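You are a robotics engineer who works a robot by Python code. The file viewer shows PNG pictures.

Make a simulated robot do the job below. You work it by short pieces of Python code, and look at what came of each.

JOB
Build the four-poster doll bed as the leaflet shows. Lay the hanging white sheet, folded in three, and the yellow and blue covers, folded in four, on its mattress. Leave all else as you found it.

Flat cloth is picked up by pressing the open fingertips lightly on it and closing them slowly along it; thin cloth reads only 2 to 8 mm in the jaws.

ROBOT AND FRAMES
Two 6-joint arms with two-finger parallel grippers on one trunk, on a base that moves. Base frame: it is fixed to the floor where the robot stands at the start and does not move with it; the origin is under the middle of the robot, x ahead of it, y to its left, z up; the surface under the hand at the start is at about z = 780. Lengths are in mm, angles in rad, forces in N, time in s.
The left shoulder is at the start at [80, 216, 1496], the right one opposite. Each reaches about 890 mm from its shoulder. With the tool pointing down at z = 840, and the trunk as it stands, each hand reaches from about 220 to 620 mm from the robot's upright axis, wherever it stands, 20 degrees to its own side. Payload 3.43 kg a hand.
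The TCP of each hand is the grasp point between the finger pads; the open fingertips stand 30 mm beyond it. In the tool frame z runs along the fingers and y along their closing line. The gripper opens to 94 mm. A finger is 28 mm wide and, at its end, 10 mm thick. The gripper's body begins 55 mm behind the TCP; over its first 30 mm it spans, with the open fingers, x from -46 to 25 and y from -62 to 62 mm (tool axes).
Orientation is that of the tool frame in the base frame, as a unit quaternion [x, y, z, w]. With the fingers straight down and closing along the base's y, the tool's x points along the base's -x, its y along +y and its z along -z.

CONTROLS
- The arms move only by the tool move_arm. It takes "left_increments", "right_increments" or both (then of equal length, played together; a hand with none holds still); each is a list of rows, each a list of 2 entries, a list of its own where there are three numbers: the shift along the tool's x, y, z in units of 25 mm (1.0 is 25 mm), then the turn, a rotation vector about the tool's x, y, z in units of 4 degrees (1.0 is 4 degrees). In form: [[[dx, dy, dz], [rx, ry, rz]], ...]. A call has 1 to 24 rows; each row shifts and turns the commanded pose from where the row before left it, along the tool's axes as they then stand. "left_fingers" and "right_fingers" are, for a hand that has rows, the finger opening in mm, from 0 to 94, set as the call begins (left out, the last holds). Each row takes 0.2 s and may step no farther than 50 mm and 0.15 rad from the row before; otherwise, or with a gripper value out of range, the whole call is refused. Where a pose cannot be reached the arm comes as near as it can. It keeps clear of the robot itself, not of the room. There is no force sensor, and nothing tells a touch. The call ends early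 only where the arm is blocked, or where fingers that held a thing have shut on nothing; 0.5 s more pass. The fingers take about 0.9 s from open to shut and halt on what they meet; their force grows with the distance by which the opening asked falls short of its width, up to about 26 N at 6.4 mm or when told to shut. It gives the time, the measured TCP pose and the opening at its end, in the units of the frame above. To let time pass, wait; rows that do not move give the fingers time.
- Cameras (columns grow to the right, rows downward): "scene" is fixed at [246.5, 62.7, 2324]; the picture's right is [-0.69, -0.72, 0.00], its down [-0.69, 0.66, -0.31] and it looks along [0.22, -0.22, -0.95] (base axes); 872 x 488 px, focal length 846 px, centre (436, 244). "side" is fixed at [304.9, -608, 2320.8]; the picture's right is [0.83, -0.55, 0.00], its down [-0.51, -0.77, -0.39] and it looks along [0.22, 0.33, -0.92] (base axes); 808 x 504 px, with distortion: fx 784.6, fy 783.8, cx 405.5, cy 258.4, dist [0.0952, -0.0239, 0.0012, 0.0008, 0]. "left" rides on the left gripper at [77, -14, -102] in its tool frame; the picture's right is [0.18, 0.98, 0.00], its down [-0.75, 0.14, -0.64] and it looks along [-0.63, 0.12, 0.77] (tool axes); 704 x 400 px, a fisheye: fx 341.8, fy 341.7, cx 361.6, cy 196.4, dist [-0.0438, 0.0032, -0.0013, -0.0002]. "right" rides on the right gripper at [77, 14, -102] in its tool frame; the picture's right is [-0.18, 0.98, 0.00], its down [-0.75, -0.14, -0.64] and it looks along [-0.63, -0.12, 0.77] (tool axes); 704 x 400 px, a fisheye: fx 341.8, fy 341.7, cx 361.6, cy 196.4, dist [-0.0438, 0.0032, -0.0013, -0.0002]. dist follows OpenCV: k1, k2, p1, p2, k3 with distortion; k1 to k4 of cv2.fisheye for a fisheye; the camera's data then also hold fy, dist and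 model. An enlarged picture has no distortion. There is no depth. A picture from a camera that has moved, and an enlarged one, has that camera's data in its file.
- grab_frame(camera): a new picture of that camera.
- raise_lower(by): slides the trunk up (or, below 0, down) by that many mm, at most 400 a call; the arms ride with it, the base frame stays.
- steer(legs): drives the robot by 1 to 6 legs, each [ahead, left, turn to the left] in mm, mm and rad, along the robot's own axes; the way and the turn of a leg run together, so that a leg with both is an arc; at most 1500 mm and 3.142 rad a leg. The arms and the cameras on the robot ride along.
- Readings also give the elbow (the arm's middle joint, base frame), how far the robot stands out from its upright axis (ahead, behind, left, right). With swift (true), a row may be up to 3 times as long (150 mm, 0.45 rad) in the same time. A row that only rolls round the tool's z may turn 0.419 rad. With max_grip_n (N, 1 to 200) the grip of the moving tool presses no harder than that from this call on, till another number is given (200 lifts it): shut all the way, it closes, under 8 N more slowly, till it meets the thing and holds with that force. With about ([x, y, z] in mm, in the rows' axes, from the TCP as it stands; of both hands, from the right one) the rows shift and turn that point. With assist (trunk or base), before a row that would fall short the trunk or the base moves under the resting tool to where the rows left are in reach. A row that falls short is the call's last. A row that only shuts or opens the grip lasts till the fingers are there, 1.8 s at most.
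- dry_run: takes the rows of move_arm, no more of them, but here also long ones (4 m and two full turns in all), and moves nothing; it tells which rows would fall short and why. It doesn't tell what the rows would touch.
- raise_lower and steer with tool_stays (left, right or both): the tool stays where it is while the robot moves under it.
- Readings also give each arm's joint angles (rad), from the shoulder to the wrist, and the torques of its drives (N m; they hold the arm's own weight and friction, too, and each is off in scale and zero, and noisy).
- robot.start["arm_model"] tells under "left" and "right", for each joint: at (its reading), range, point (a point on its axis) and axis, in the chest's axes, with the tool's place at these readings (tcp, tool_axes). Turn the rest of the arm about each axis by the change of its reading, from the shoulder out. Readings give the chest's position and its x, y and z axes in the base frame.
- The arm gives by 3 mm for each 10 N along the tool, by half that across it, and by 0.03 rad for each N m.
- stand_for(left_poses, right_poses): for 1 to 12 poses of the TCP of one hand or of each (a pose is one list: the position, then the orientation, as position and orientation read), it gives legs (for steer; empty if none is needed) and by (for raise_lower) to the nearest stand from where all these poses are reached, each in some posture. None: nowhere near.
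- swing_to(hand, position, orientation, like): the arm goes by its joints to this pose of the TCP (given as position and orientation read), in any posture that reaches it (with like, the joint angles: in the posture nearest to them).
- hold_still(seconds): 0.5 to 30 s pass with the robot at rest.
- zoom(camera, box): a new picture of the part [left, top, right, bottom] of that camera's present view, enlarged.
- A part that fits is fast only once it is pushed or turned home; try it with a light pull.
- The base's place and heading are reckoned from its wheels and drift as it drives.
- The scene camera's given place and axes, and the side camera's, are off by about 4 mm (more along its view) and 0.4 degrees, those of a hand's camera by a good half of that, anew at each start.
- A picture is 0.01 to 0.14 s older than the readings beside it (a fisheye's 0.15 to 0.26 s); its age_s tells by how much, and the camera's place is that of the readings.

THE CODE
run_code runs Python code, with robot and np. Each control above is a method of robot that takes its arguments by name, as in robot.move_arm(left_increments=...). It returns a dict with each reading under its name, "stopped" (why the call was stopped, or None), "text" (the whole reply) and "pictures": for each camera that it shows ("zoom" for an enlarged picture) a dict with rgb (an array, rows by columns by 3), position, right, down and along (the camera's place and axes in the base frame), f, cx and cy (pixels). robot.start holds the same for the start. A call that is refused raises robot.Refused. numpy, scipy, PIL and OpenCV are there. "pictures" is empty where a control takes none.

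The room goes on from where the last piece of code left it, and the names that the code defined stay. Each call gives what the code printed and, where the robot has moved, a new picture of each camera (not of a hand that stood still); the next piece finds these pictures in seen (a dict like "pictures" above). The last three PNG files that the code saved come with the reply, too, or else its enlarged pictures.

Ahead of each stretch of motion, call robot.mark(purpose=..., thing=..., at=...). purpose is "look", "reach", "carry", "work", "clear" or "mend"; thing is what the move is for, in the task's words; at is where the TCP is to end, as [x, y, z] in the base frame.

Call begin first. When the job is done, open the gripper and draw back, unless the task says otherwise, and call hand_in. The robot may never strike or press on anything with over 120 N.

Request:
begin()

```text
The code runs in /workdir/runs/start0.
t: 0.0
left_position: [529.7, -49.8, 1100.9]
left_orientation: [0.0, 1.0, 0.0, 0.0]
left_gripper_width: 94.0
left_joint angles: [-0.534, 0.543, 0.0, 1.468, 0.0, -2.011, 0.534]
left_joint torques: [-1.21, 17.15, -0.15, 8.01, -0.04, 0.13, 0.05]
left_elbow: [268.0, 104.0, 1204.0]
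right_position: [374.8, -540.4, 999.9]
right_orientation: [0.0, 1.0, 0.0, 0.001]
right_gripper_width: 94.0
right_joint angles: [0.834, 0.243, 0.0, 1.609, 0.002, -1.852, -0.834]
right_joint torques: [0.75, 14.13, -0.74, 8.38, 0.23, -0.16, 0.2]
right_elbow: [163.0, -307.0, 1153.0]
trunk travel left (down, up): [-827.0, 13.0]
robot x, y, heading: [1.8, -1.0, -0.0]
stands out: [580.0, 330.0, 310.0, 600.0]
chest position: [0.3, -0.2, 1495.5]
chest axes: [[1.0, 0.0, -0.0002], [0.0, 1.0, 0.0001], [0.0002, -0.0001, 1.0]]
at 0 s; pictures: scene, right, left, side
```

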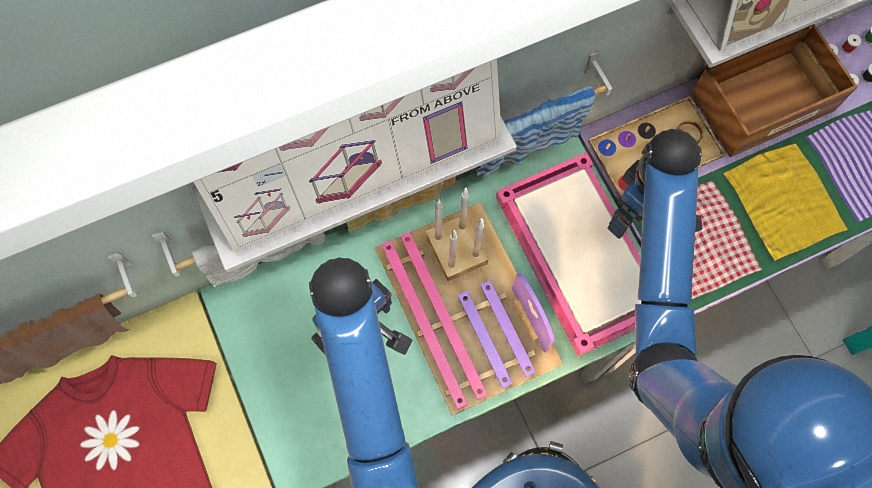

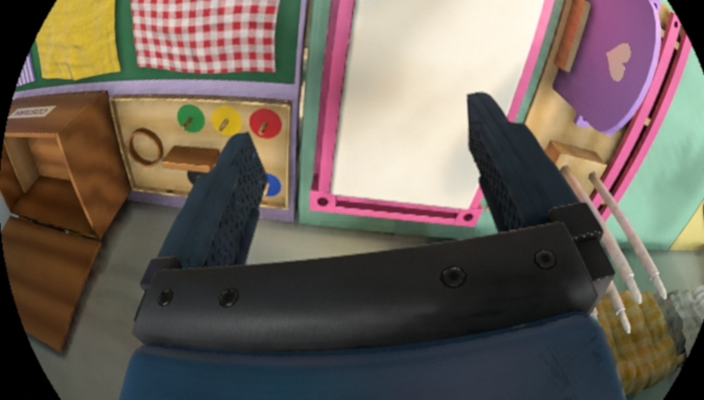

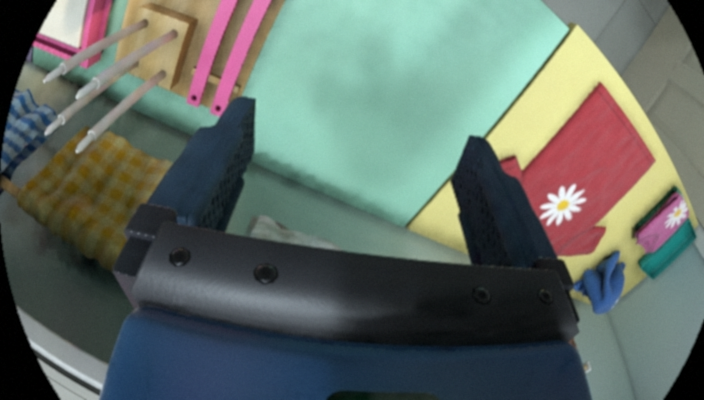

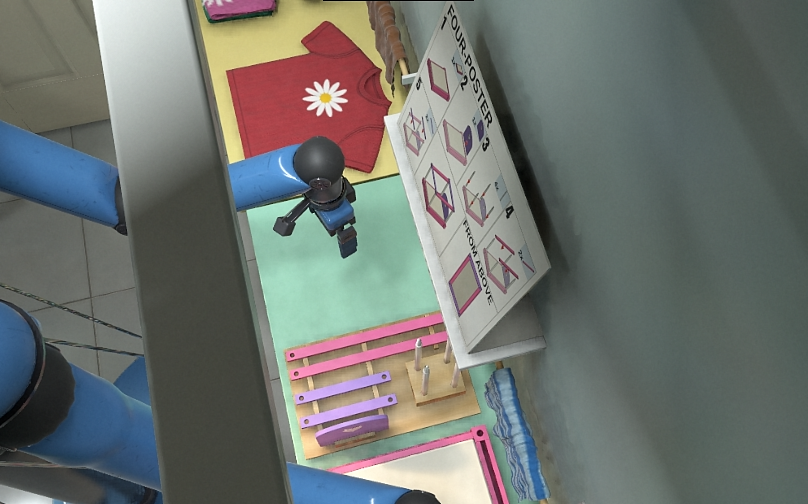

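```python
from PIL import Image
import json
print(robot.start.keys())
print(robot.start["arm_model"])
def sv(r,name,key='zoom'):
    Image.fromarray(r['pictures'][key]['rgb']).save(name)
r=robot.zoom(camera='side',box=[380,0,580,190]); sv(r,'a.png'); print(r['pictures']['zoom']['rgb'].shape)
r=robot.zoom(camera='side',box=[380,160,580,370]); sv(r,'b.png')
r=robot.zoom(camera='scene',box=[190,50,520,280]); sv(r,'c.png')
print(r['text'])
```

```text
dict_keys(['stopped', 'text', 't', 'left_position', 'left_orientation', 'left_gripper_width', 'left_joint angles', 'left_joint torques', 'left_elbow', 'right_position', 'right_orientation', 'right_gripper_width', 'right_joint angles', 'right_joint torques', 'right_elbow', 'trunk travel left (down, up)', 'robot x, y, heading', 'stands out', 'chest position', 'chest axes', 'pictures', 'arm_model'])
{'left': {'at': [-0.5332, 0.54245, 0.0, 1.46835, -0.00035, -2.01062, 0.53337], 'range': [[-1.8675, 1.8675], [-1.15192, 2.16421], [0.0, 0.0], [0.03491, 2.56563], [-2.86234, 2.86234], [-2.00713, 2.00713], [-3.00197, 3.00197]], 'point': [[79.7, 215.8, 102.1], [79.7, 215.8, 0.2], [128.0, 187.3, -92.9], [268.2, 104.5, -291.0], [360.9, 49.8, -281.2], [529.1, -49.5, -189.2], [529.2, -49.5, -259.2]], 'axis': [[-0.0002, 0.0001, 1.0], [-0.5084, -0.8611, 0.0], [0.0, 0.0, 0.0], [-0.5084, -0.8611, 0.0], [-0.779, 0.4599, -0.4262], [-0.5082, -0.8612, -0.0003], [-0.0006, 0.0, 1.0]], 'slides': [False, False, False, False, False, False, False], 'tcp': [529.3, -49.5, -394.2], 'tool_axes': [[-1.0, -0.0001, -0.0006], [-0.0001, 1.0, 0.0], [0.0006, 0.0, -1.0]]}, 'right': {'at': [0.83462, 0.24225, 0.0, 1.60972, 0.00192, -1.85127, -0.83374], 'range': [[-1.8675, 1.8675], [-1.15192, 2.16421], [0.0, 0.0], [0.03491, 2.56563], [-2.86234, 2.86234], [-2.00713, 2.00713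], [-3.00197, 3.00197]], 'point': [[79.7, -215.4, 102.1], [79.7, -215.4, 0.3], [97.2, -234.8, -105.3], [162.3, -306.5, -342.7], [234.7, -386.5, -350.0], [374.0, -540.2, -290.1], [374.1, -540.2, -360.1]], 'axis': [[0.0002, -0.0001, -1.0], [-0.741, -0.6715, -0.0001], [0.0, 0.0, 0.0], [-0.741, -0.6715, -0.0001], [0.6451, -0.7119, 0.2776], [-0.7407, -0.6718, -0.0018], [0.0019, 0.0006, -1.0]], 'slides': [False, False, False, False, False, False, False], 'tcp': [374.4, -540.1, -495.1], 'tool_axes': [[-1.0, 0.0004, -0.0019], [0.0004, 1.0, 0.0006], [0.0019, 0.0006, -1.0]]}}
(507, 808, 3)
2.12 times; it has an f, cx and cy of its own
at 0 s; pictures: a.png, b.png, c.png
```

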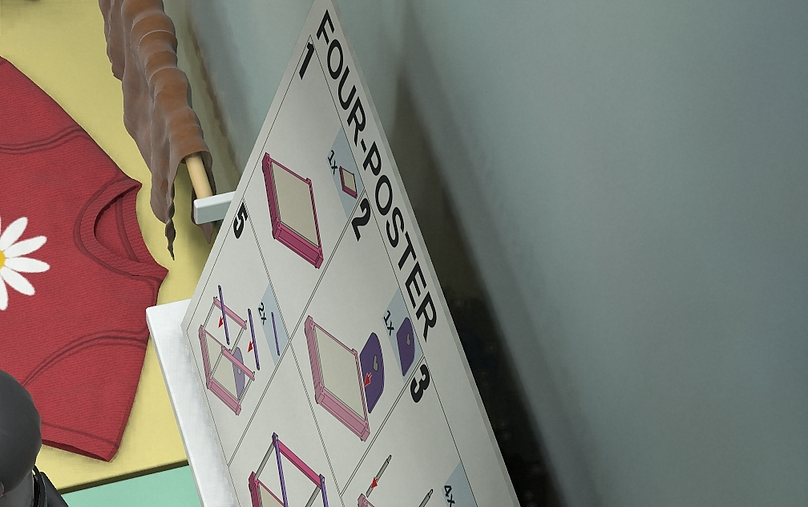

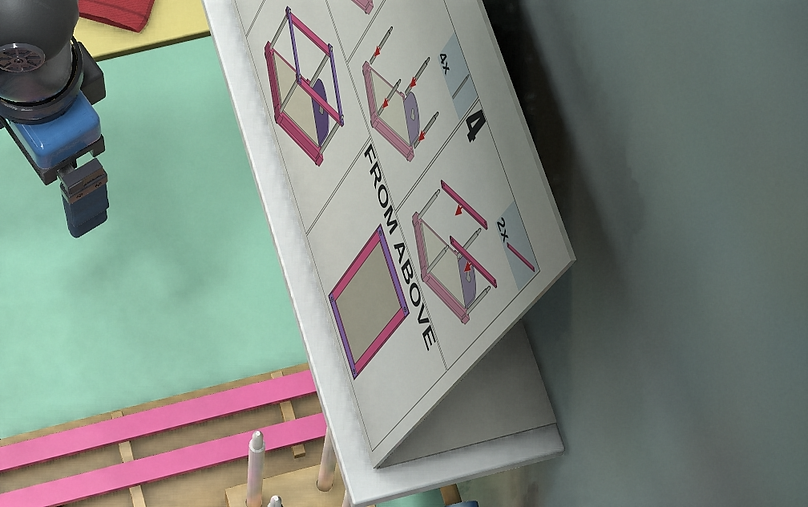

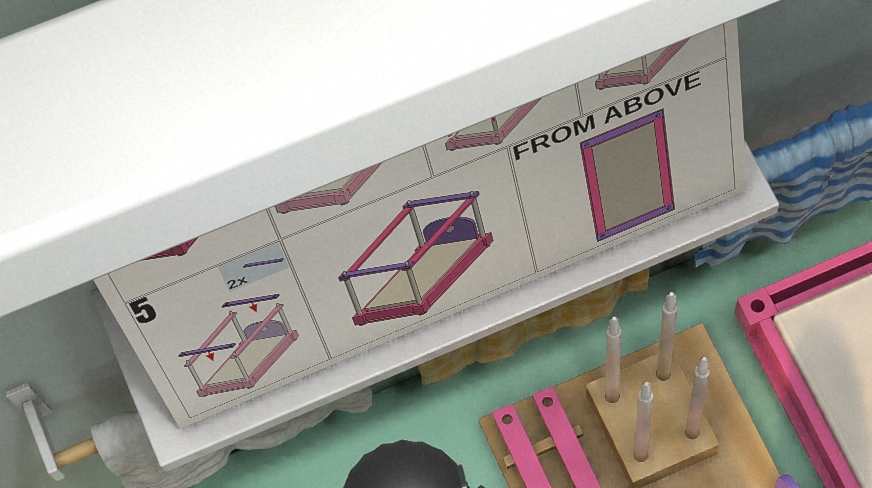

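```python
import cv2
from scipy.spatial.transform import Rotation as Rot
for k,v in robot.start['pictures'].items():
    print(k,{a:(b if a!='rgb' else b.shape) for a,b in v.items()})
r=robot.zoom(camera='side',box=[380,0,580,190])
print({a:(b if a!='rgb' else b.shape) for a,b in r['pictures']['zoom'].items()})
def ray(p,uv):
    uv=np.atleast_2d(np.array(uv,float))
    K=np.array([[p['f'],0,p['cx']],[0,p.get('fy',p['f']),p['cy']],[0,0,1]])
    d=p.get('dist')
    if d is None: n=np.c_[(uv[:,0]-K[0,2])/K[0,0],(uv[:,1]-K[1,2])/K[1,1]]
    elif 'fish' in str(p.get('model')): n=cv2.fisheye.undistortPoints(uv[:,None,:],K,np.array(d,float))[:,0]
    else: n=cv2.undistortPoints(uv[:,None,:],K,np.array(d,float))[:,0]
    R=np.array([p['right'],p['down'],p['along']],float)
    v=np.c_[n,np.ones(len(n))]@R
    return v/np.linalg.norm(v,axis=1)[:,None]
def proj(p,X):
    X=np.atleast_2d(np.array(X,float))
    R=np.array([p['right'],p['down'],p['along']],float)
    c=(X-np.array(p['position']))@R.T
    fy=p.get('fy',p['f']); d=p.get('dist')
    if d is not None and 'fish' in str(p.get('model')):
        rr=np.hypot(c[:,0],c[:,1])+1e-12; th=np.arctan2(rr,c[:,2]); t2=th*th
        td=th*(1+d[0]*t2+d[1]*t2**2+d[2]*t2**3+d[3]*t2**4)
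        x=c[:,0]/rr*td;y=c[:,1]/rr*td
    else:
        x=c[:,0]/c[:,2];y=c[:,1]/c[:,2]
        if d is not None:
            r2=x*x+y*y;k=1+d[0]*r2+d[1]*r2**2+d[4]*r2**3
            x,y=x*k+2*d[2]*x*y+d[3]*(r2+2*x*x),y*k+d[2]*(r2+2*y*y)+2*d[3]*x*y
    return np.c_[p['f']*x+p['cx'],fy*y+p['cy']]
def onz(p,uv,z):
    v=ray(p,uv);o=np.array(p['position'],float)
    return o+v*((z-o[2])/v[:,2])[:,None]
def tri(obs):
    A=np.zeros((3,3));b=np.zeros(3)
    for p,uv in obs:
        v=ray(p,uv)[0];M=np.eye(3)-np.outer(v,v);A+=M;b+=M@np.array(p['position'],float)
    X=np.linalg.solve(A,b)
    return X,[np.round(proj(p,X)[0]-uv,1) for p,uv in obs]
def Z(cam,box,name=None):
    r=robot.zoom(camera=cam,box=[int(b) for b in box]);p=r['pictures']['zoom']
    if name: Image.fromarray(p['rgb']).save(name)
    return p
np.set_printoptions(precision=2,suppress=True,linewidth=160)
S0=robot.start['pictures']
# leaflet corners in side picture
sd=S0['side']
quad=np.array([[452,1],[549,266],[467,351],[396,123]],float)
tiles=[Z('side',[x,y,x+135,y+84]) for x in (385,440) for y in (0,60,120,180,240,290)]
rq=ray(sd,quad)
W,H=1500,850
pin=dict(position=sd['position'],right=sd['right'],down=sd['down'],along=sd['along'],f=1000,cx=0,cy=0)
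q=proj(pin,np.array(sd['position'])+rq*1000)
Hm=cv2.getPerspectiveTransform(np.float32([[0,0],[W,0],[W,H],[0,H]]),np.float32(q))
g=np.stack(np.meshgrid(np.arange(W),np.arange(H)),-1).reshape(-1,1,2).astype(np.float32)
uv=cv2.perspectiveTransform(g,Hm)[:,0]
X=np.array(sd['position'])+ray(pin,uv)*1000
out=np.zeros((H,W,3),np.uint8)
for t in tiles:
    m=proj(t,X).reshape(H,W,2).astype(np.float32)
    ok=(m[...,0]>2)&(m[...,1]>2)&(m[...,0]<t['rgb'].shape[1]-3)&(m[...,1]<t['rgb'].shape[0]-3)
    out[ok]=cv2.remap(t['rgb'],m[...,0],m[...,1],cv2.INTER_CUBIC)[ok]
Image.fromarray(out).save('a.png')
```

```text
scene {'position': array([ 246.5,   62.7, 2324. ]), 'right': array([-0.6923, -0.7216,  0.    ]), 'down': array([-0.6857,  0.658 , -0.3112]), 'along': array([ 0.2245, -0.2154, -0.9503]), 'f': 845.6, 'cx': 436.0, 'cy': 244.0, 'age_s': 0.108, 'rgb': (488, 872, 3)}
right {'position': array([ 298.6, -526.3, 1101.7]), 'right': array([1.857e-01, 9.826e-01, 2.000e-04]), 'down': array([ 0.7527, -0.1424,  0.6428]), 'along': array([ 0.6316, -0.1192, -0.766 ]), 'f': 341.8, 'cx': 361.6, 'cy': 196.4, 'fy': 341.7, 'dist': array([-0.0438,  0.0032, -0.0013, -0.0002]), 'model': 'fisheye', 'age_s': 0.191, 'rgb': (400, 704, 3)}
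left {'position': array([ 453.1,  -64.8, 1203.1]), 'right': array([-1.831e-01,  9.831e-01, -6.000e-04]), 'down': array([0.7538, 0.1408, 0.6418]), 'along': array([ 0.631 ,  0.1172, -0.7669]), 'f': 341.8, 'cx': 361.6, 'cy': 196.4, 'fy': 341.7, 'dist': array([-0.0438,  0.0032, -0.0013, -0.0002]), 'model': 'fisheye', 'age_s': 0.18, 'rgb': (400, 704, 3)}
side {'position': array([ 304.9, -608. , 2320.8]), 'right': array([ 0.8325, -0.554 ,  0.    ]), 'down': array([-0.5096, -0.7658, -0.3923]), 'along': array([ 0.2174,  0.3266, -0.9198]), 'f': 784.6, 'cx': 405.5, 'cy': 258.4, 'fy': 783.8, 'dist': array([ 0.0952, -0.0239,  0.0012,  0.0008,  0.    ]), 'model': 'radial', 'age_s': 0.076, 'rgb': (504, 808, 3)}
{'position': array([ 304.9, -608. , 2320.8]), 'right': array([ 0.8325, -0.554 ,  0.    ]), 'down': array([-0.5096, -0.7658, -0.3923]), 'along': array([ 0.2174,  0.3266, -0.9198]), 'f': 2112.9, 'cx': 204.5, 'cy': 689.9, 'age_s': 0.076, 'rgb': (507, 808, 3)}
at 0 s; pictures: a.png
```

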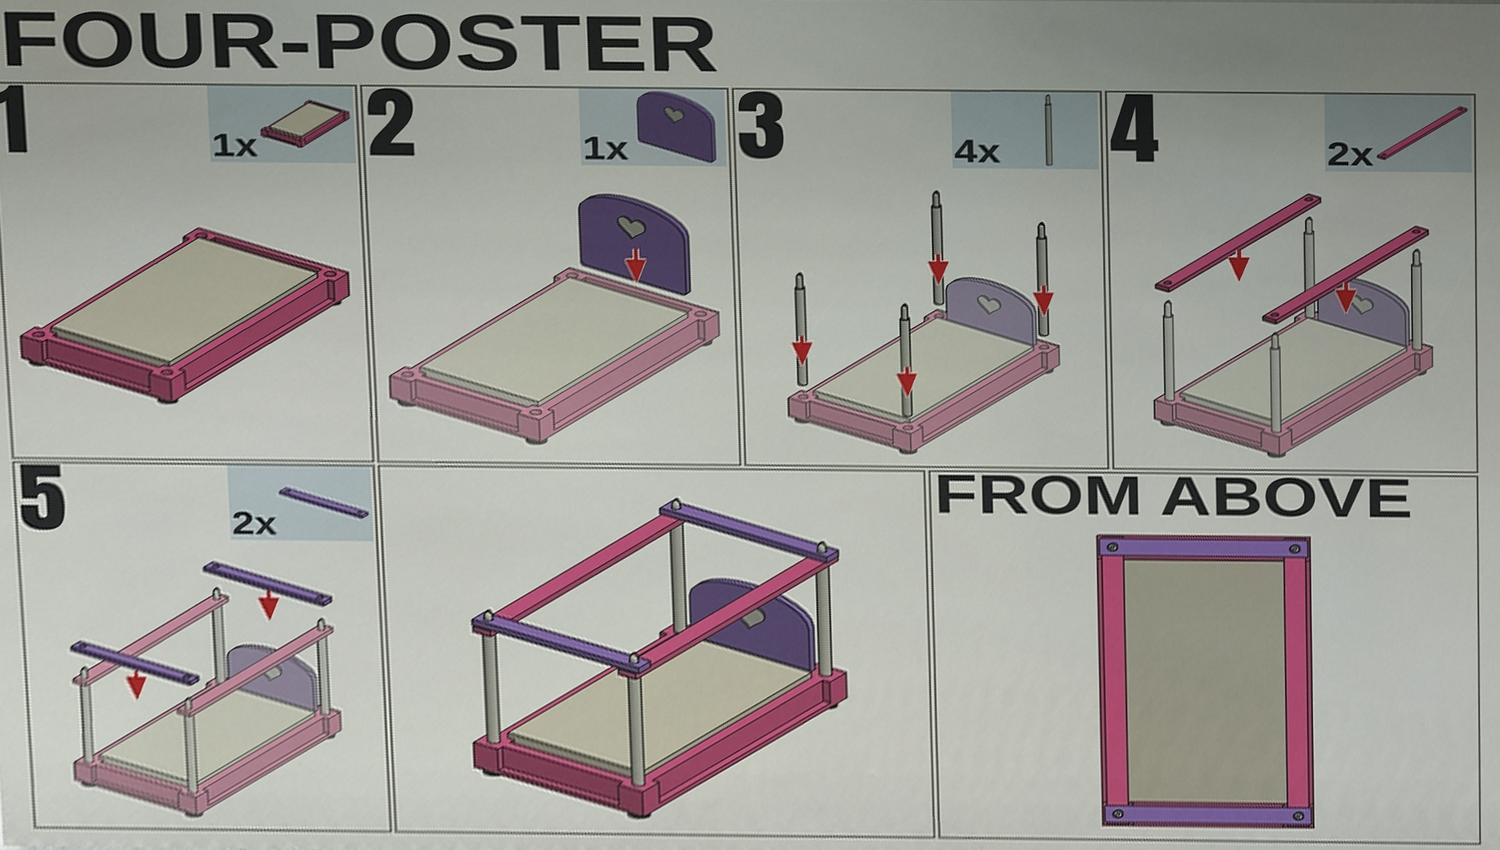

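```python
pa=Z('scene',[360,180,580,420],'a.png')
pb=Z('scene',[470,60,690,370],'b.png')
pc=Z('scene',[150,180,440,320],'c.png')
```

```text
at 0 s; pictures: a.png, b.png, c.png
```

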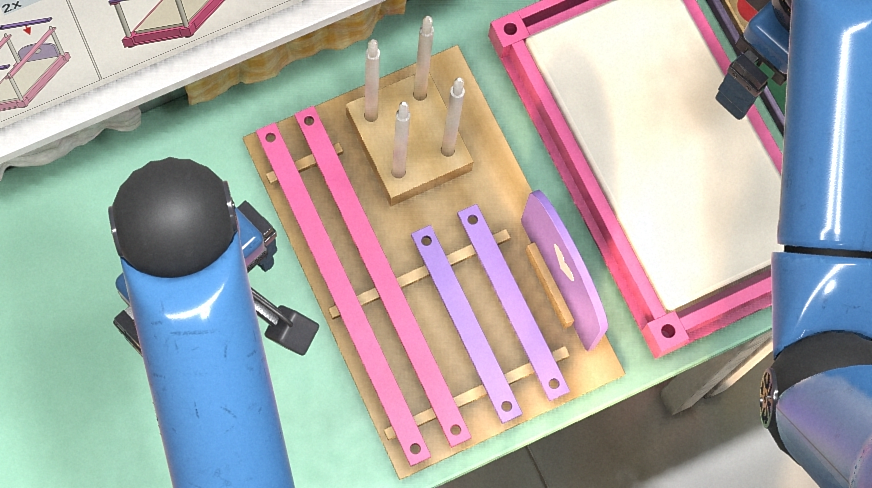

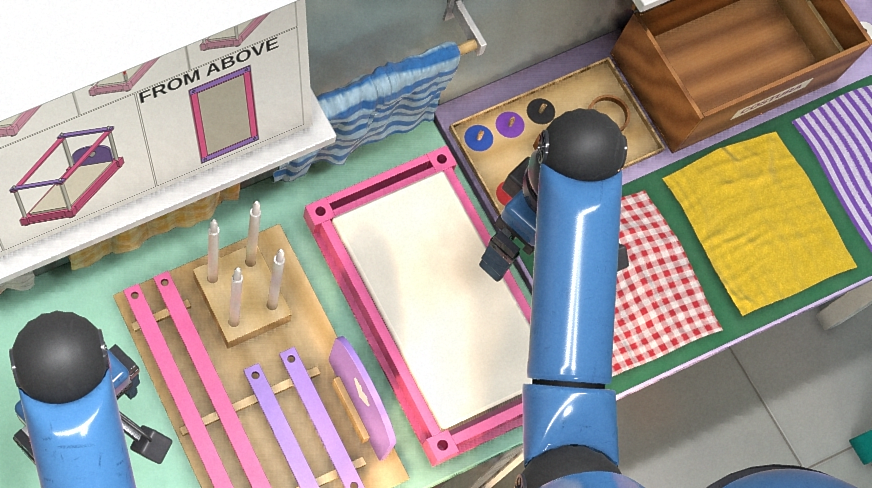

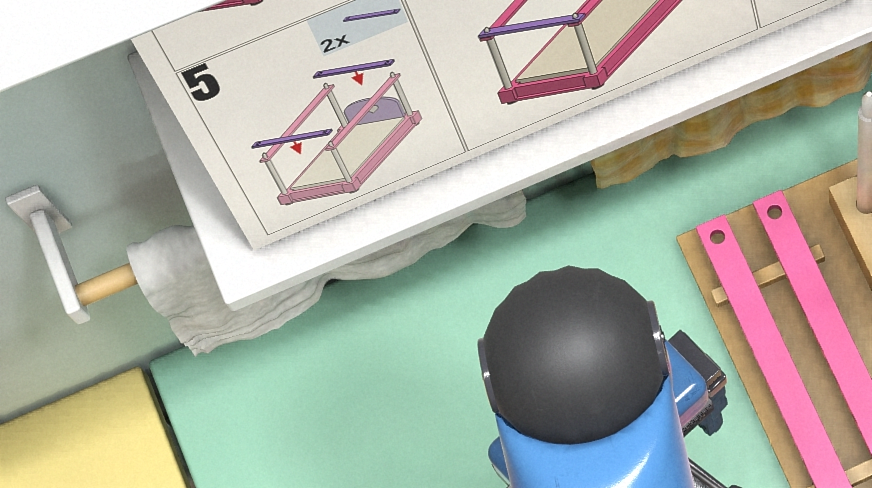

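```python
pd=Z('side',[270,300,560,504],'a.png')
pe=Z('left',[0,0,352,300],'b.png')
pf=Z('right',[400,0,704,400],'c.png')
```

```text
at 0 s; pictures: a.png, b.png, c.png
```

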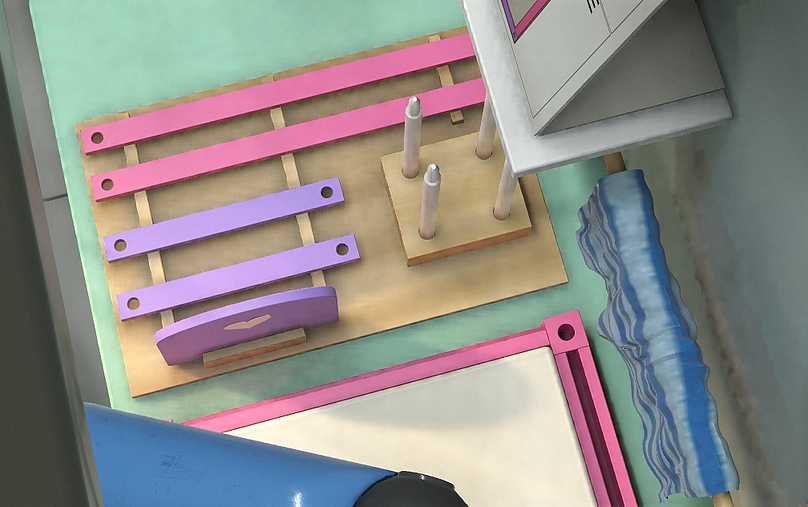

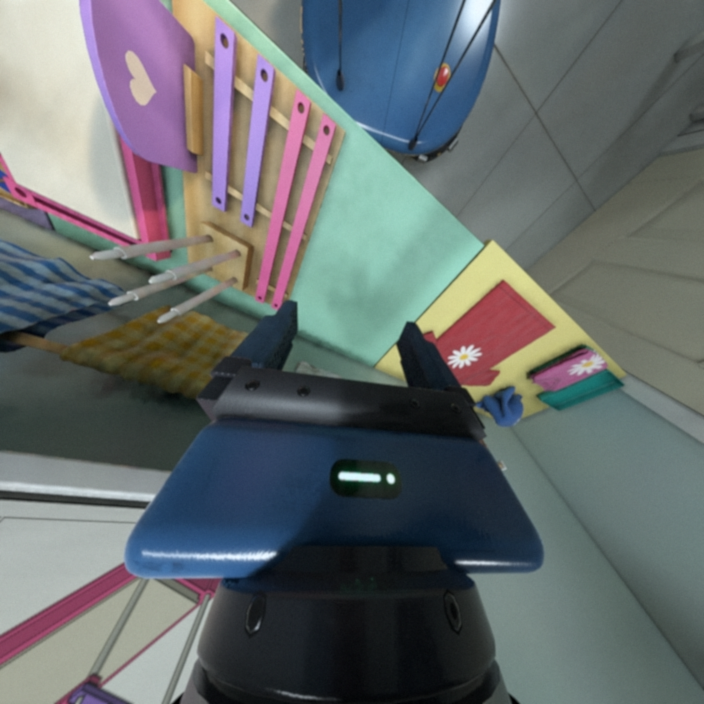

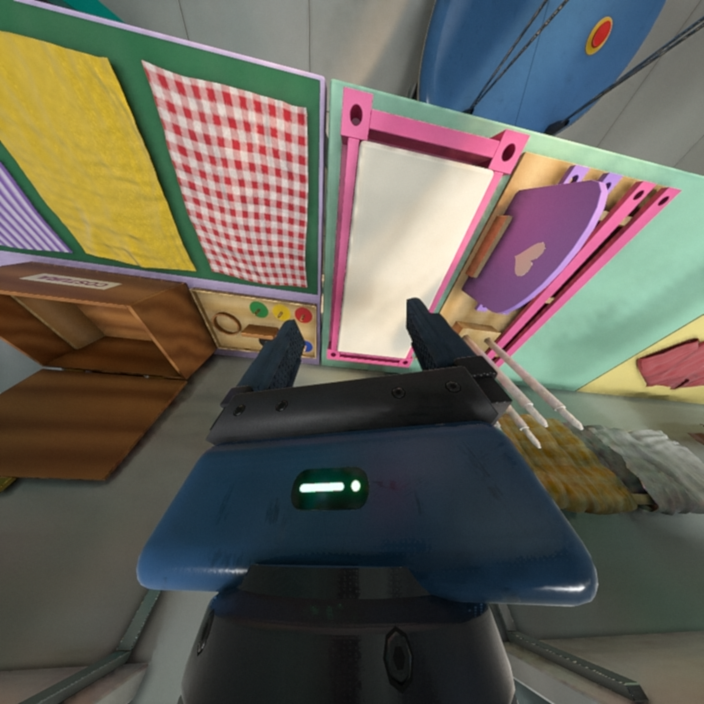

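```python
for p in (pa,pb,pd,pe,pf): print({a:(b if a!='rgb' else b.shape) for a,b in p.items()})
F={'pinkA_near':((415,448),(97,137)),'pinkB_near':((455,429),(107,185)),'purA_near':((506,406),(120,245)),'purB_near':((553,384),(133,303)),
'purA_far':((426,240),(327,192)),'purB_far':((472,219),(342,250)),'bed_farleft':((510,29),(566,332)),
'post_nl':((403,104),(414,99)),'post_nr':((458,80),(433,166)),'board_nl':((401,479),(77,122)),'board_nr':((624,375),(134,397)),'board_fr':((458,45),(568,282))}
for k,(a,b) in F.items():
    X,e=tri([(pa,a),(pd,b)]);print(k,X,e)
```

```text
{'position': array([ 246.5,   62.7, 2324. ]), 'right': array([-0.69, -0.72,  0.  ]), 'down': array([-0.69,  0.66, -0.31]), 'along': array([ 0.22, -0.22, -0.95]), 'f': 1719.5, 'cx': 366.9, 'cy': 130.1, 'age_s': 0.108, 'rgb': (488, 872, 3)}
{'position': array([ 246.5,   62.7, 2324. ]), 'right': array([-0.69, -0.72,  0.  ]), 'down': array([-0.69,  0.66, -0.31]), 'along': array([ 0.22, -0.22, -0.95]), 'f': 1331.2, 'cx': 209.3, 'cy': 289.7, 'age_s': 0.108, 'rgb': (488, 872, 3)}
{'position': array([ 304.9, -608. , 2320.8]), 'right': array([ 0.83, -0.55,  0.  ]), 'down': array([-0.51, -0.77, -0.39]), 'along': array([ 0.22,  0.33, -0.92]), 'f': 1967.9, 'cx': 380.4, 'cy': -104.0, 'age_s': 0.076, 'rgb': (507, 808, 3)}
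{'position': array([ 453.1,  -64.8, 1203.1]), 'right': array([-0.18,  0.98, -0.  ]), 'down': array([0.75, 0.14, 0.64]), 'along': array([ 0.63,  0.12, -0.77]), 'f': 164.1, 'cx': 351.9, 'cy': 351.9, 'age_s': 0.18, 'rgb': (704, 704, 3)}
{'position': array([ 298.6, -526.3, 1101.7]), 'right': array([0.19, 0.98, 0.  ]), 'down': array([ 0.75, -0.14,  0.64]), 'along': array([ 0.63, -0.12, -0.77]), 'f': 164.1, 'cx': 351.9, 'cy': 351.9, 'age_s': 0.191, 'rgb': (704, 704, 3)}
pinkA_near [ 363.39 -111.55  784.75] [array([2.4, 2.2]), array([ 2.9, -2.3])]
pinkB_near [ 350.47 -149.4   782.24] [array([2.8, 2.5]), array([ 3.3, -2.6])]
purA_near [ 333.89 -196.88  781.75] [array([2.4, 2.2]), array([ 2.9, -2.3])]
purB_near [ 318.78 -241.71  780.55] [array([2.2, 2. ]), array([ 2.8, -2.2])]
purA_far [ 493.01 -252.06  783.63] [array([2.1, 1.9]), array([ 2.6, -2.1])]
purB_far [ 477.87 -297.37  781.59] [array([2.3, 2.1]), array([ 2.8, -2.4])]
bed_farleft [ 582.7  -449.98  803.12] [array([1.5, 1.4]), array([ 2. , -1.7])]
post_nl [ 555.59 -277.2   988.16] [array([2. , 1.9]), array([ 2.5, -2.1])]
post_nr [ 539.4  -324.68  987.7 ] [array([1.9, 1.8]), array([ 2.4, -2. ])]
board_nl [355.4  -85.37 765.19] [array([1.1, 1.1]), array([ 1.4, -1.1])]
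board_nr [ 281.37 -299.38  756.09] [array([1.7, 1.5]), array([ 2.1, -1.6])]
board_fr [ 614.32 -414.8   764.38] [array([1.6, 1.5]), array([ 2.1, -1.8])]
at 0 s; pictures: none, as the robot has not moved
```

```python
def info(p): print({a:(b if a!='rgb' else b.shape) for a,b in p.items()})
l1=Z('left',[20,0,280,170],'a.png');info(l1)
r1=Z('right',[280,100,520,260],'b.png');info(r1)
r2=Z('right',[520,0,704,200],'c.png');info(r2)
```

```text
{'position': array([ 453.1,  -64.8, 1203.1]), 'right': array([-0.18,  0.98, -0.  ]), 'down': array([0.75, 0.14, 0.64]), 'along': array([ 0.63,  0.12, -0.77]), 'f': 340.9, 'cx': 730.9, 'cy': 730.9, 'age_s': 0.18, 'rgb': (704, 704, 3)}
{'position': array([ 298.6, -526.3, 1101.7]), 'right': array([0.19, 0.98, 0.  ]), 'down': array([ 0.75, -0.14,  0.64]), 'along': array([ 0.63, -0.12, -0.77]), 'f': 908.2, 'cx': 228.7, 'cy': 403.0, 'age_s': 0.191, 'rgb': (704, 704, 3)}
{'position': array([ 298.6, -526.3, 1101.7]), 'right': array([0.19, 0.98, 0.  ]), 'down': array([ 0.75, -0.14,  0.64]), 'along': array([ 0.63, -0.12, -0.77]), 'f': 325.5, 'cx': 5.8, 'cy': 697.9, 'age_s': 0.191, 'rgb': (704, 704, 3)}
at 0 s; pictures: a.png, b.png, c.png
```

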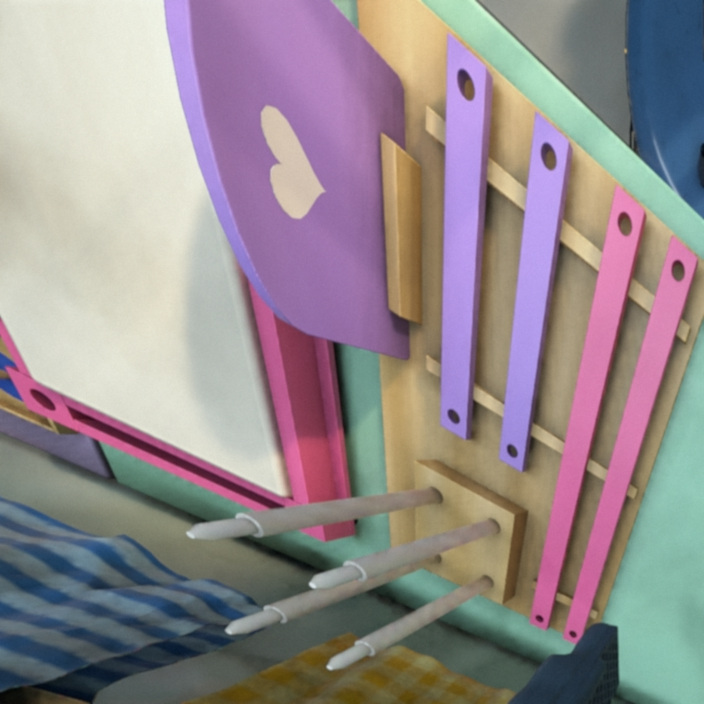

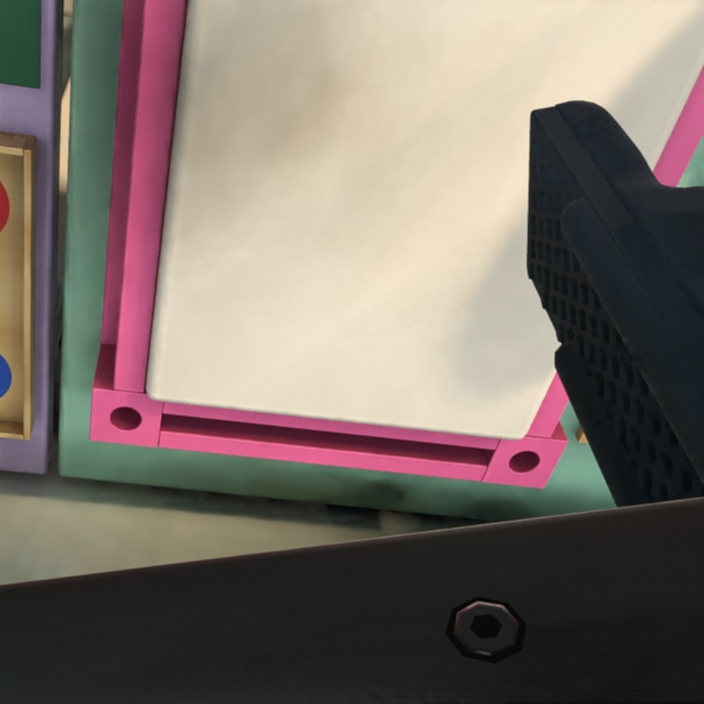

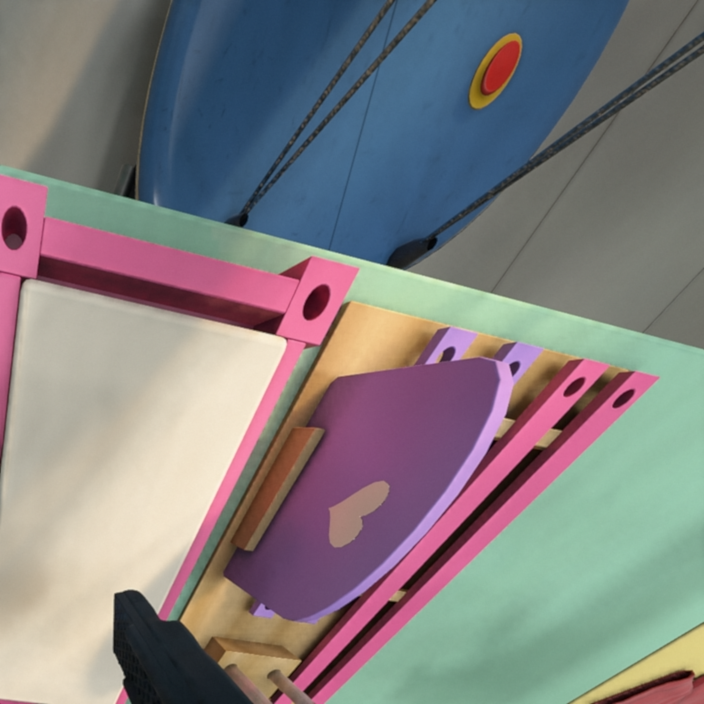

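```python
from scipy.optimize import least_squares
from PIL import ImageDraw
def patches(items,name,half=20,sc=5,cols=7):
    ims=[]
    for lab,p,uv in items:
        M=np.float32([[sc,0,half*sc-sc*uv[0]],[0,sc,half*sc-sc*uv[1]]])
        im=cv2.warpAffine(p['rgb'],M,(2*half*sc,2*half*sc),flags=cv2.INTER_CUBIC)
        im=np.ascontiguousarray(im)
        cv2.drawMarker(im,(half*sc,half*sc),(0,255,0),cv2.MARKER_CROSS,14,1)
        cv2.putText(im,lab,(2,12),0,0.45,(255,255,0),1);ims.append(im)
    while len(ims)%cols: ims.append(np.zeros_like(ims[0]))
    Image.fromarray(np.vstack([np.hstack(ims[i:i+cols]) for i in range(0,len(ims),cols)])).save(name)
def hole(p,uv,R=14,thr=0.5):
    # centre of the blob whose colour differs from the ring round it
    sc=4;h=R
    M=np.float32([[sc,0,h*sc-sc*uv[0]],[0,sc,h*sc-sc*uv[1]]])
    im=cv2.warpAffine(p['rgb'],M,(2*h*sc,2*h*sc),flags=cv2.INTER_CUBIC).astype(np.float32)
    im=cv2.GaussianBlur(im,(0,0),2)
    s=im[...,0]+im[...,2]-1.3*im[...,1]
    c=s[h*sc-6:h*sc+6,h*sc-6:h*sc+6].mean();bg=np.percentile(s,75)
    m=(s<c+(bg-c)*thr).astype(np.uint8)
    n,lab=cv2.connectedComponents(m);k=lab[h*sc,h*sc]
    ys,xs=np.nonzero(lab==k)
    if k==0 or xs.min()==0 or ys.min()==0 or xs.max()==2*h*sc-1 or ys.max()==2*h*sc-1: return np.array(uv,float),False
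    return np.array([uv[0]+xs.mean()/sc-h,uv[1]+ys.mean()/sc-h]),True
OB=[('scene',pa,dict(pAn=(415,448),pBn=(455,429),uAn=(506,406),uBn=(553,384),uAf=(426,240),uBf=(472,219),pAf=(270,137),pBf=(309,120),BFL=(510,29),BNL=(667,330),tNL=(403,104),tNR=(458,80),tFL=(374,42),tFR=(428,18))),
('scene',pb,dict(BFR=(441,158))),
('side',pd,dict(pAn=(97,137),pBn=(107,185),uAn=(120,245),uBn=(133,303),uAf=(327,192),uBf=(342,250),BFL=(566,332),tNL=(414,99),tNR=(433,166))),
('left',l1,dict(pAn=(678,270),pBn=(625,224),uAn=(548,156),uBn=(466,84),uAf=(512,451),uBf=(454,415),pAf=(574,633),pBf=(540,619),BFR=(44,399),tNR=(189,534),tNL=(311,584),tFR=(226,630),tFL=(329,667))),
('right',r1,dict(BFR=(125,418),BFL=(524,461))),
('right',r2,dict(BNR=(14,228),BNL=(316,301),pBn=(574,387),pAn=(623,399)))]
it=[]
for c,p,d in OB:
    for k in d:
        if k[0]!='t':
            uv,ok=hole(p,d[k],R=26 if p is r1 or p is r2 or p is l1 else 14)
            if ok and np.linalg.norm(uv-d[k])<3: d[k]=uv
        it.append((c+k,p,d[k]))
patches(it,'a.png',half=20,sc=4,cols=9)
```

```text
at 0 s; pictures: a.png
```

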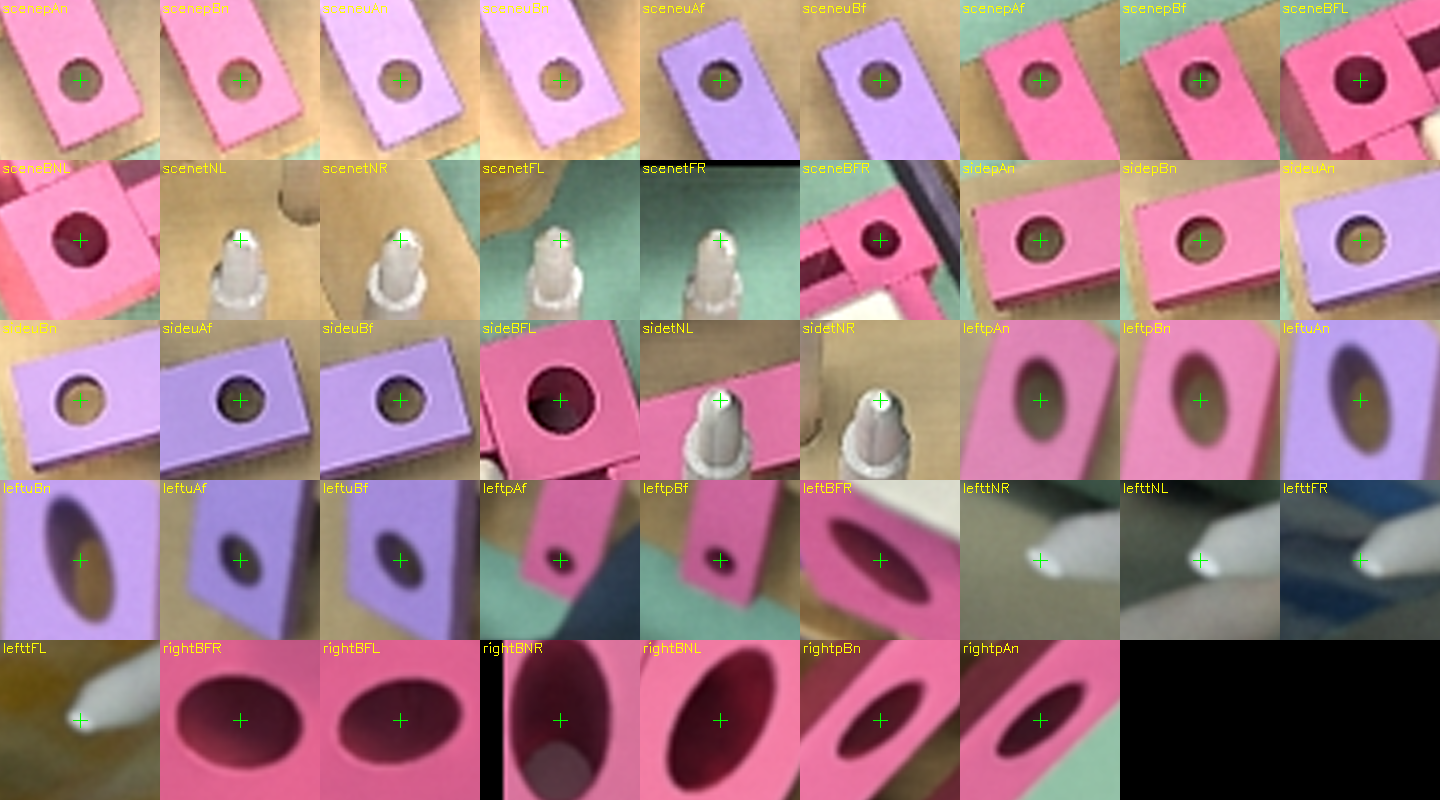

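```python
OB[3][2]['tNR']=(189.7,534.3);OB[3][2]['tFR']=(227.5,631)
CAMS=['scene','side','left','right']
CAL={c:np.zeros(6) for c in CAMS}
def cor(p,c,x=None):
    x=CAL[c] if x is None else x
    R=np.array([p['right'],p['down'],p['along']],float)
    u_,_,v_=np.linalg.svd(R);R=u_@v_
    q=dict(p);q['position']=np.array(p['position'])+x[:3]@R
    R2=Rot.from_rotvec(x[3:]).as_matrix().T@R
    q['right'],q['down'],q['along']=R2
    return q
def bundle(OB,extra=None,init={},sig=0.5,verbose=True):
    names=sorted({k for _,_,d in OB for k in d})
    X0=[]
    for k in names:
        o=[(cor(p,c),d[k]) for c,p,d in OB if k in d]
        X0.append(tri(o)[0] if len(o)>1 else onz(o[0][0],o[0][1],init.get(k,820))[0])
    def res(x):
        cal={c:x[6*i:6*i+6]*[1,1,1,1e-3,1e-3,1e-3] for i,c in enumerate(CAMS)}
        P=dict(zip(names,x[24:].reshape(-1,3)));r=[]
        for c,p,d in OB:
            q=cor(p,c,cal[c]);ks=list(d)
            s=p.get('sig',sig)
            r.append(((proj(q,[P[k] for k in ks])-np.array([d[k] for k in ks],float))/s).ravel())
        for c in CAMS:
            f=1 if c in('scene','side') else 0.55
            r.append(cal[c]/(f*np.array([3,3,5,.005,.005,.005])))
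        if extra: r.append(np.array(extra(P)))
        return np.concatenate(r)
    x0=np.r_[np.concatenate([CAL[c]/[1,1,1,1e-3,1e-3,1e-3] for c in CAMS]),np.ravel(X0)]
    s=least_squares(res,x0,loss='soft_l1',f_scale=2)
    cov=np.linalg.pinv(s.jac.T@s.jac);sd_=np.sqrt(np.diag(cov))
    cal={c:s.x[6*i:6*i+6]*[1,1,1,1e-3,1e-3,1e-3] for i,c in enumerate(CAMS)}
    P=dict(zip(names,s.x[24:].reshape(-1,3)))
    if verbose:
        print('cost',s.cost,len(s.fun),'max',np.abs(s.fun).max())
        for i,c in enumerate(CAMS): print(c,s.x[6*i:6*i+6],sd_[6*i:6*i+6])
        for i,k in enumerate(names): print(k,P[k],sd_[24+3*i:27+3*i])
    return cal,P
def ex(P):
    r=[]
    for g in (['pAn','pBn','uAn','uBn','uAf','uBf','pAf','pBf'],['BFL','BFR','BNL','BNR'],['tNL','tNR','tFL','tFR']):
        m=np.mean([P[k][2] for k in g]);r+=[(P[k][2]-m)/0.2 for k in g]
    return r
cal,P=bundle(OB,ex);CAL=cal
D=lambda a,b:(round(np.linalg.norm(P[a]-P[b]),1),round(np.degrees(np.arctan2(*(P[b]-P[a])[1::-1])),2))
for a,b in [('pAn','pAf'),('pBn','pBf'),('uAn','uAf'),('uBn','uBf'),('BNL','BFL'),('BNR','BFR'),('BNR','BNL'),('BFR','BFL'),('tNL','tFL'),('tNR','tNL'),('pBn','pAn'),('uBn','uAn'),('uAn','pBn')]:print(a,b,D(a,b))
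```

```text
cost 9.468481306065645 126 max 2.2665890360915455
scene [ 1.23 -3.17  0.81  2.86  4.66 -1.76] [2.38 2.51 3.3  1.78 1.75 1.92]
side [-1.32 -0.18 -0.73  0.3   4.09  2.15] [2.58 2.44 3.32 1.79 1.91 2.11]
left [ 0.58 -0.04 -1.77  1.07  0.71 -2.4 ] [1.32 1.21 2.07 1.77 1.68 1.92]
right [ 0.21 -0.12  2.56 -0.71 -1.22  1.04] [1.35 1.34 2.19 2.25 2.19 1.76]
BFL [ 579.95 -454.72  826.13] [2.01 1.43 2.45]
BFR [ 525.71 -611.24  826.13] [1.98 1.68 2.45]
BNL [ 281.71 -351.63  826.14] [1.65 1.35 2.45]
BNR [ 227.64 -508.53  826.13] [1.7  1.44 2.46]
pAf [ 662.26 -223.78  805.51] [2.19 1.45 2.48]
pAn [ 364.02 -120.45  805.52] [1.72 1.42 2.48]
pBf [ 649.48 -260.95  805.51] [2.16 1.45 2.48]
pBn [ 351.23 -157.65  805.5 ] [1.71 1.37 2.48]
tFL [ 609.64 -303.14 1006.35] [1.89 1.32 2.02]
tFR [ 593.71 -350.36 1006.32] [1.86 1.37 2.02]
tNL [ 553.4  -283.84 1006.39] [1.77 1.26 2.01]
tNR [ 537.36 -330.61 1006.37] [1.75 1.28 2.01]
uAf [ 491.55 -259.14  805.52] [1.84 1.35 2.48]
uAn [ 334.87 -204.85  805.52] [1.7  1.36 2.48]
uBf [ 476.6  -303.66  805.51] [1.82 1.36 2.48]
uBn [ 319.93 -249.38  805.5 ] [1.7  1.35 2.48]
pAn pAf (np.float64(315.6), np.float64(-19.11))
pBn pBf (np.float64(315.6), np.float64(-19.1))
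uAn uAf (np.float64(165.8), np.float64(-19.11))
uBn uBf (np.float64(165.8), np.float64(-19.11))
BNL BFL (np.float64(315.6), np.float64(-19.07))
BNR BFR (np.float64(315.3), np.float64(-19.01))
BNR BNL (np.float64(166.0), np.float64(70.99))
BFR BFL (np.float64(165.6), np.float64(70.89))
tNL tFL (np.float64(59.5), np.float64(-18.94))
tNR tNL (np.float64(49.4), np.float64(71.08))
pBn pAn (np.float64(39.3), np.float64(71.04))
uBn uAn (np.float64(47.0), np.float64(71.46))
uAn pBn (np.float64(50.0), np.float64(70.87))
at 0 s; pictures: none, as the robot has not moved
```

```python
TH=np.radians(-19.08)
RT=Rot.from_rotvec([0,0,TH]).as_matrix()   # table axes -> base
def B(x): return np.array(x,float)@RT.T
def T(x): return np.array(x,float)@RT
for k in P: print(k,T(P[k]))
def ortho(ps,z,u0,u1,v0,v1,sc,name=None,grid=50):
    # picture: up = +u (to the wall), left = +v
    W=int((v1-v0)*sc);H=int((u1-u0)*sc)
    cc,rr=np.meshgrid(np.arange(W),np.arange(H))
    X=B(np.c_[u1-rr.ravel()/sc,v1-cc.ravel()/sc,np.full(W*H,z)])
    return warp(ps,X,H,W,name,grid,(u0,u1,v0,v1,sc))
def warp(ps,X,H,W,name,grid,ext):
    out=np.zeros((H,W,3),np.uint8)
    for t in ps:
        m=proj(t,X).reshape(H,W,2).astype(np.float32)
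        fr=(((X-t['position'])@t['along'])>0).reshape(H,W)
        ok=fr&(m[...,0]>1)&(m[...,1]>1)&(m[...,0]<t['rgb'].shape[1]-2)&(m[...,1]<t['rgb'].shape[0]-2)
        out[ok]=cv2.remap(t['rgb'],m[...,0],m[...,1],cv2.INTER_CUBIC)[ok]
    u0,u1,v0,v1,sc=ext
    if grid:
        ov=out.copy()
        for u in np.arange(np.ceil(u0/grid)*grid,u1+1,grid):
            y=int(round((u1-u)*sc));cv2.line(ov,(0,y),(W,y),(0,0,0),1)
        for v in np.arange(np.ceil(v0/grid)*grid,v1+1,grid):
            x=int(round((v1-v)*sc));cv2.line(ov,(x,0),(x,H),(0,0,0),1)
        out=cv2.addWeighted(out,0.75,ov,0.25,0)
        for u in np.arange(np.ceil(u0/grid)*grid,u1+1,grid):
            cv2.putText(out,'%d'%u,(0,int((u1-u)*sc)+4),0,0.4,(255,0,0),1)
        for v in np.arange(np.ceil(v0/grid)*grid,v1+1,grid):
            cv2.putText(out,'%d'%v,(int((v1-v)*sc)-12,H-4),0,0.4,(255,0,0),1)
    if name: Image.fromarray(out).save(name)
    return out
def elev(ps,u,z0,z1,v0,v1,sc,name=None,grid=50):
    W=int((v1-v0)*sc);H=int((z1-z0)*sc)
    cc,rr=np.meshgrid(np.arange(W),np.arange(H))
    X=B(np.c_[np.full(W*H,u),v1-cc.ravel()/sc,z1-rr.ravel()/sc])
    return warp(ps,X,H,W,name,grid,(z0,z1,v0,v1,sc))
sc0=cor(S0['scene'],'scene');sd0=cor(S0['side'],'side')
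ortho([sc0],780,200,950,-750,750,1,'a.png');ortho([sd0],780,200,950,-750,750,1,'b.png');
pa_,pb_,pc_,pd_=cor(pa,'scene'),cor(pb,'scene'),cor(pc,'scene'),cor(pd,'side')
pe_,pf_=cor(pe,'left'),cor(pf,'right')
for k,o in dict(shelf_fr_top=[(pb_,(335,134)),(pd_,(513,172))],shelf_fl_top=[(pc_,(228,303)),(sd0,(384.5,116))],bluerailL=[(pb_,(460,48)),(pd_,(720,497))]).items():
    X,e=tri(o);print(k,T(X),e)
```

```text
BFL [ 696.73 -240.16  826.13]
BFR [ 696.64 -405.81  826.13]
BNL [ 381.17 -240.23  826.14]
BNR [ 381.37 -406.18  826.13]
pAf [699.03   5.   805.51]
pAn [383.39   5.16 805.52]
pBf [699.1  -34.31 805.51]
pBn [383.47 -34.18 805.5 ]
tFL [ 675.24  -87.2  1006.35]
tFR [ 675.62 -137.03 1006.32]
tNL [ 615.78  -87.35 1006.39]
tNR [ 615.92 -136.79 1006.37]
uAf [549.26 -84.22 805.52]
uAn [383.43 -84.13 805.52]
uBf [ 549.68 -131.18  805.51]
uBn [ 383.87 -131.1   805.5 ]
shelf_fr_top [ 644.44 -197.54 1183.98] [array([0.9, 0.9]), array([ 1.6, -1.3])]
shelf_fl_top [ 644.9   259.17 1182.26] [array([-1.1, -1.1]), array([-0.3,  0.3])]
bluerailL [ 725.79 -398.1  1062.89] [array([-0., -0.]), array([-0.,  0.])]
at 0 s; pictures: a.png, b.png
```

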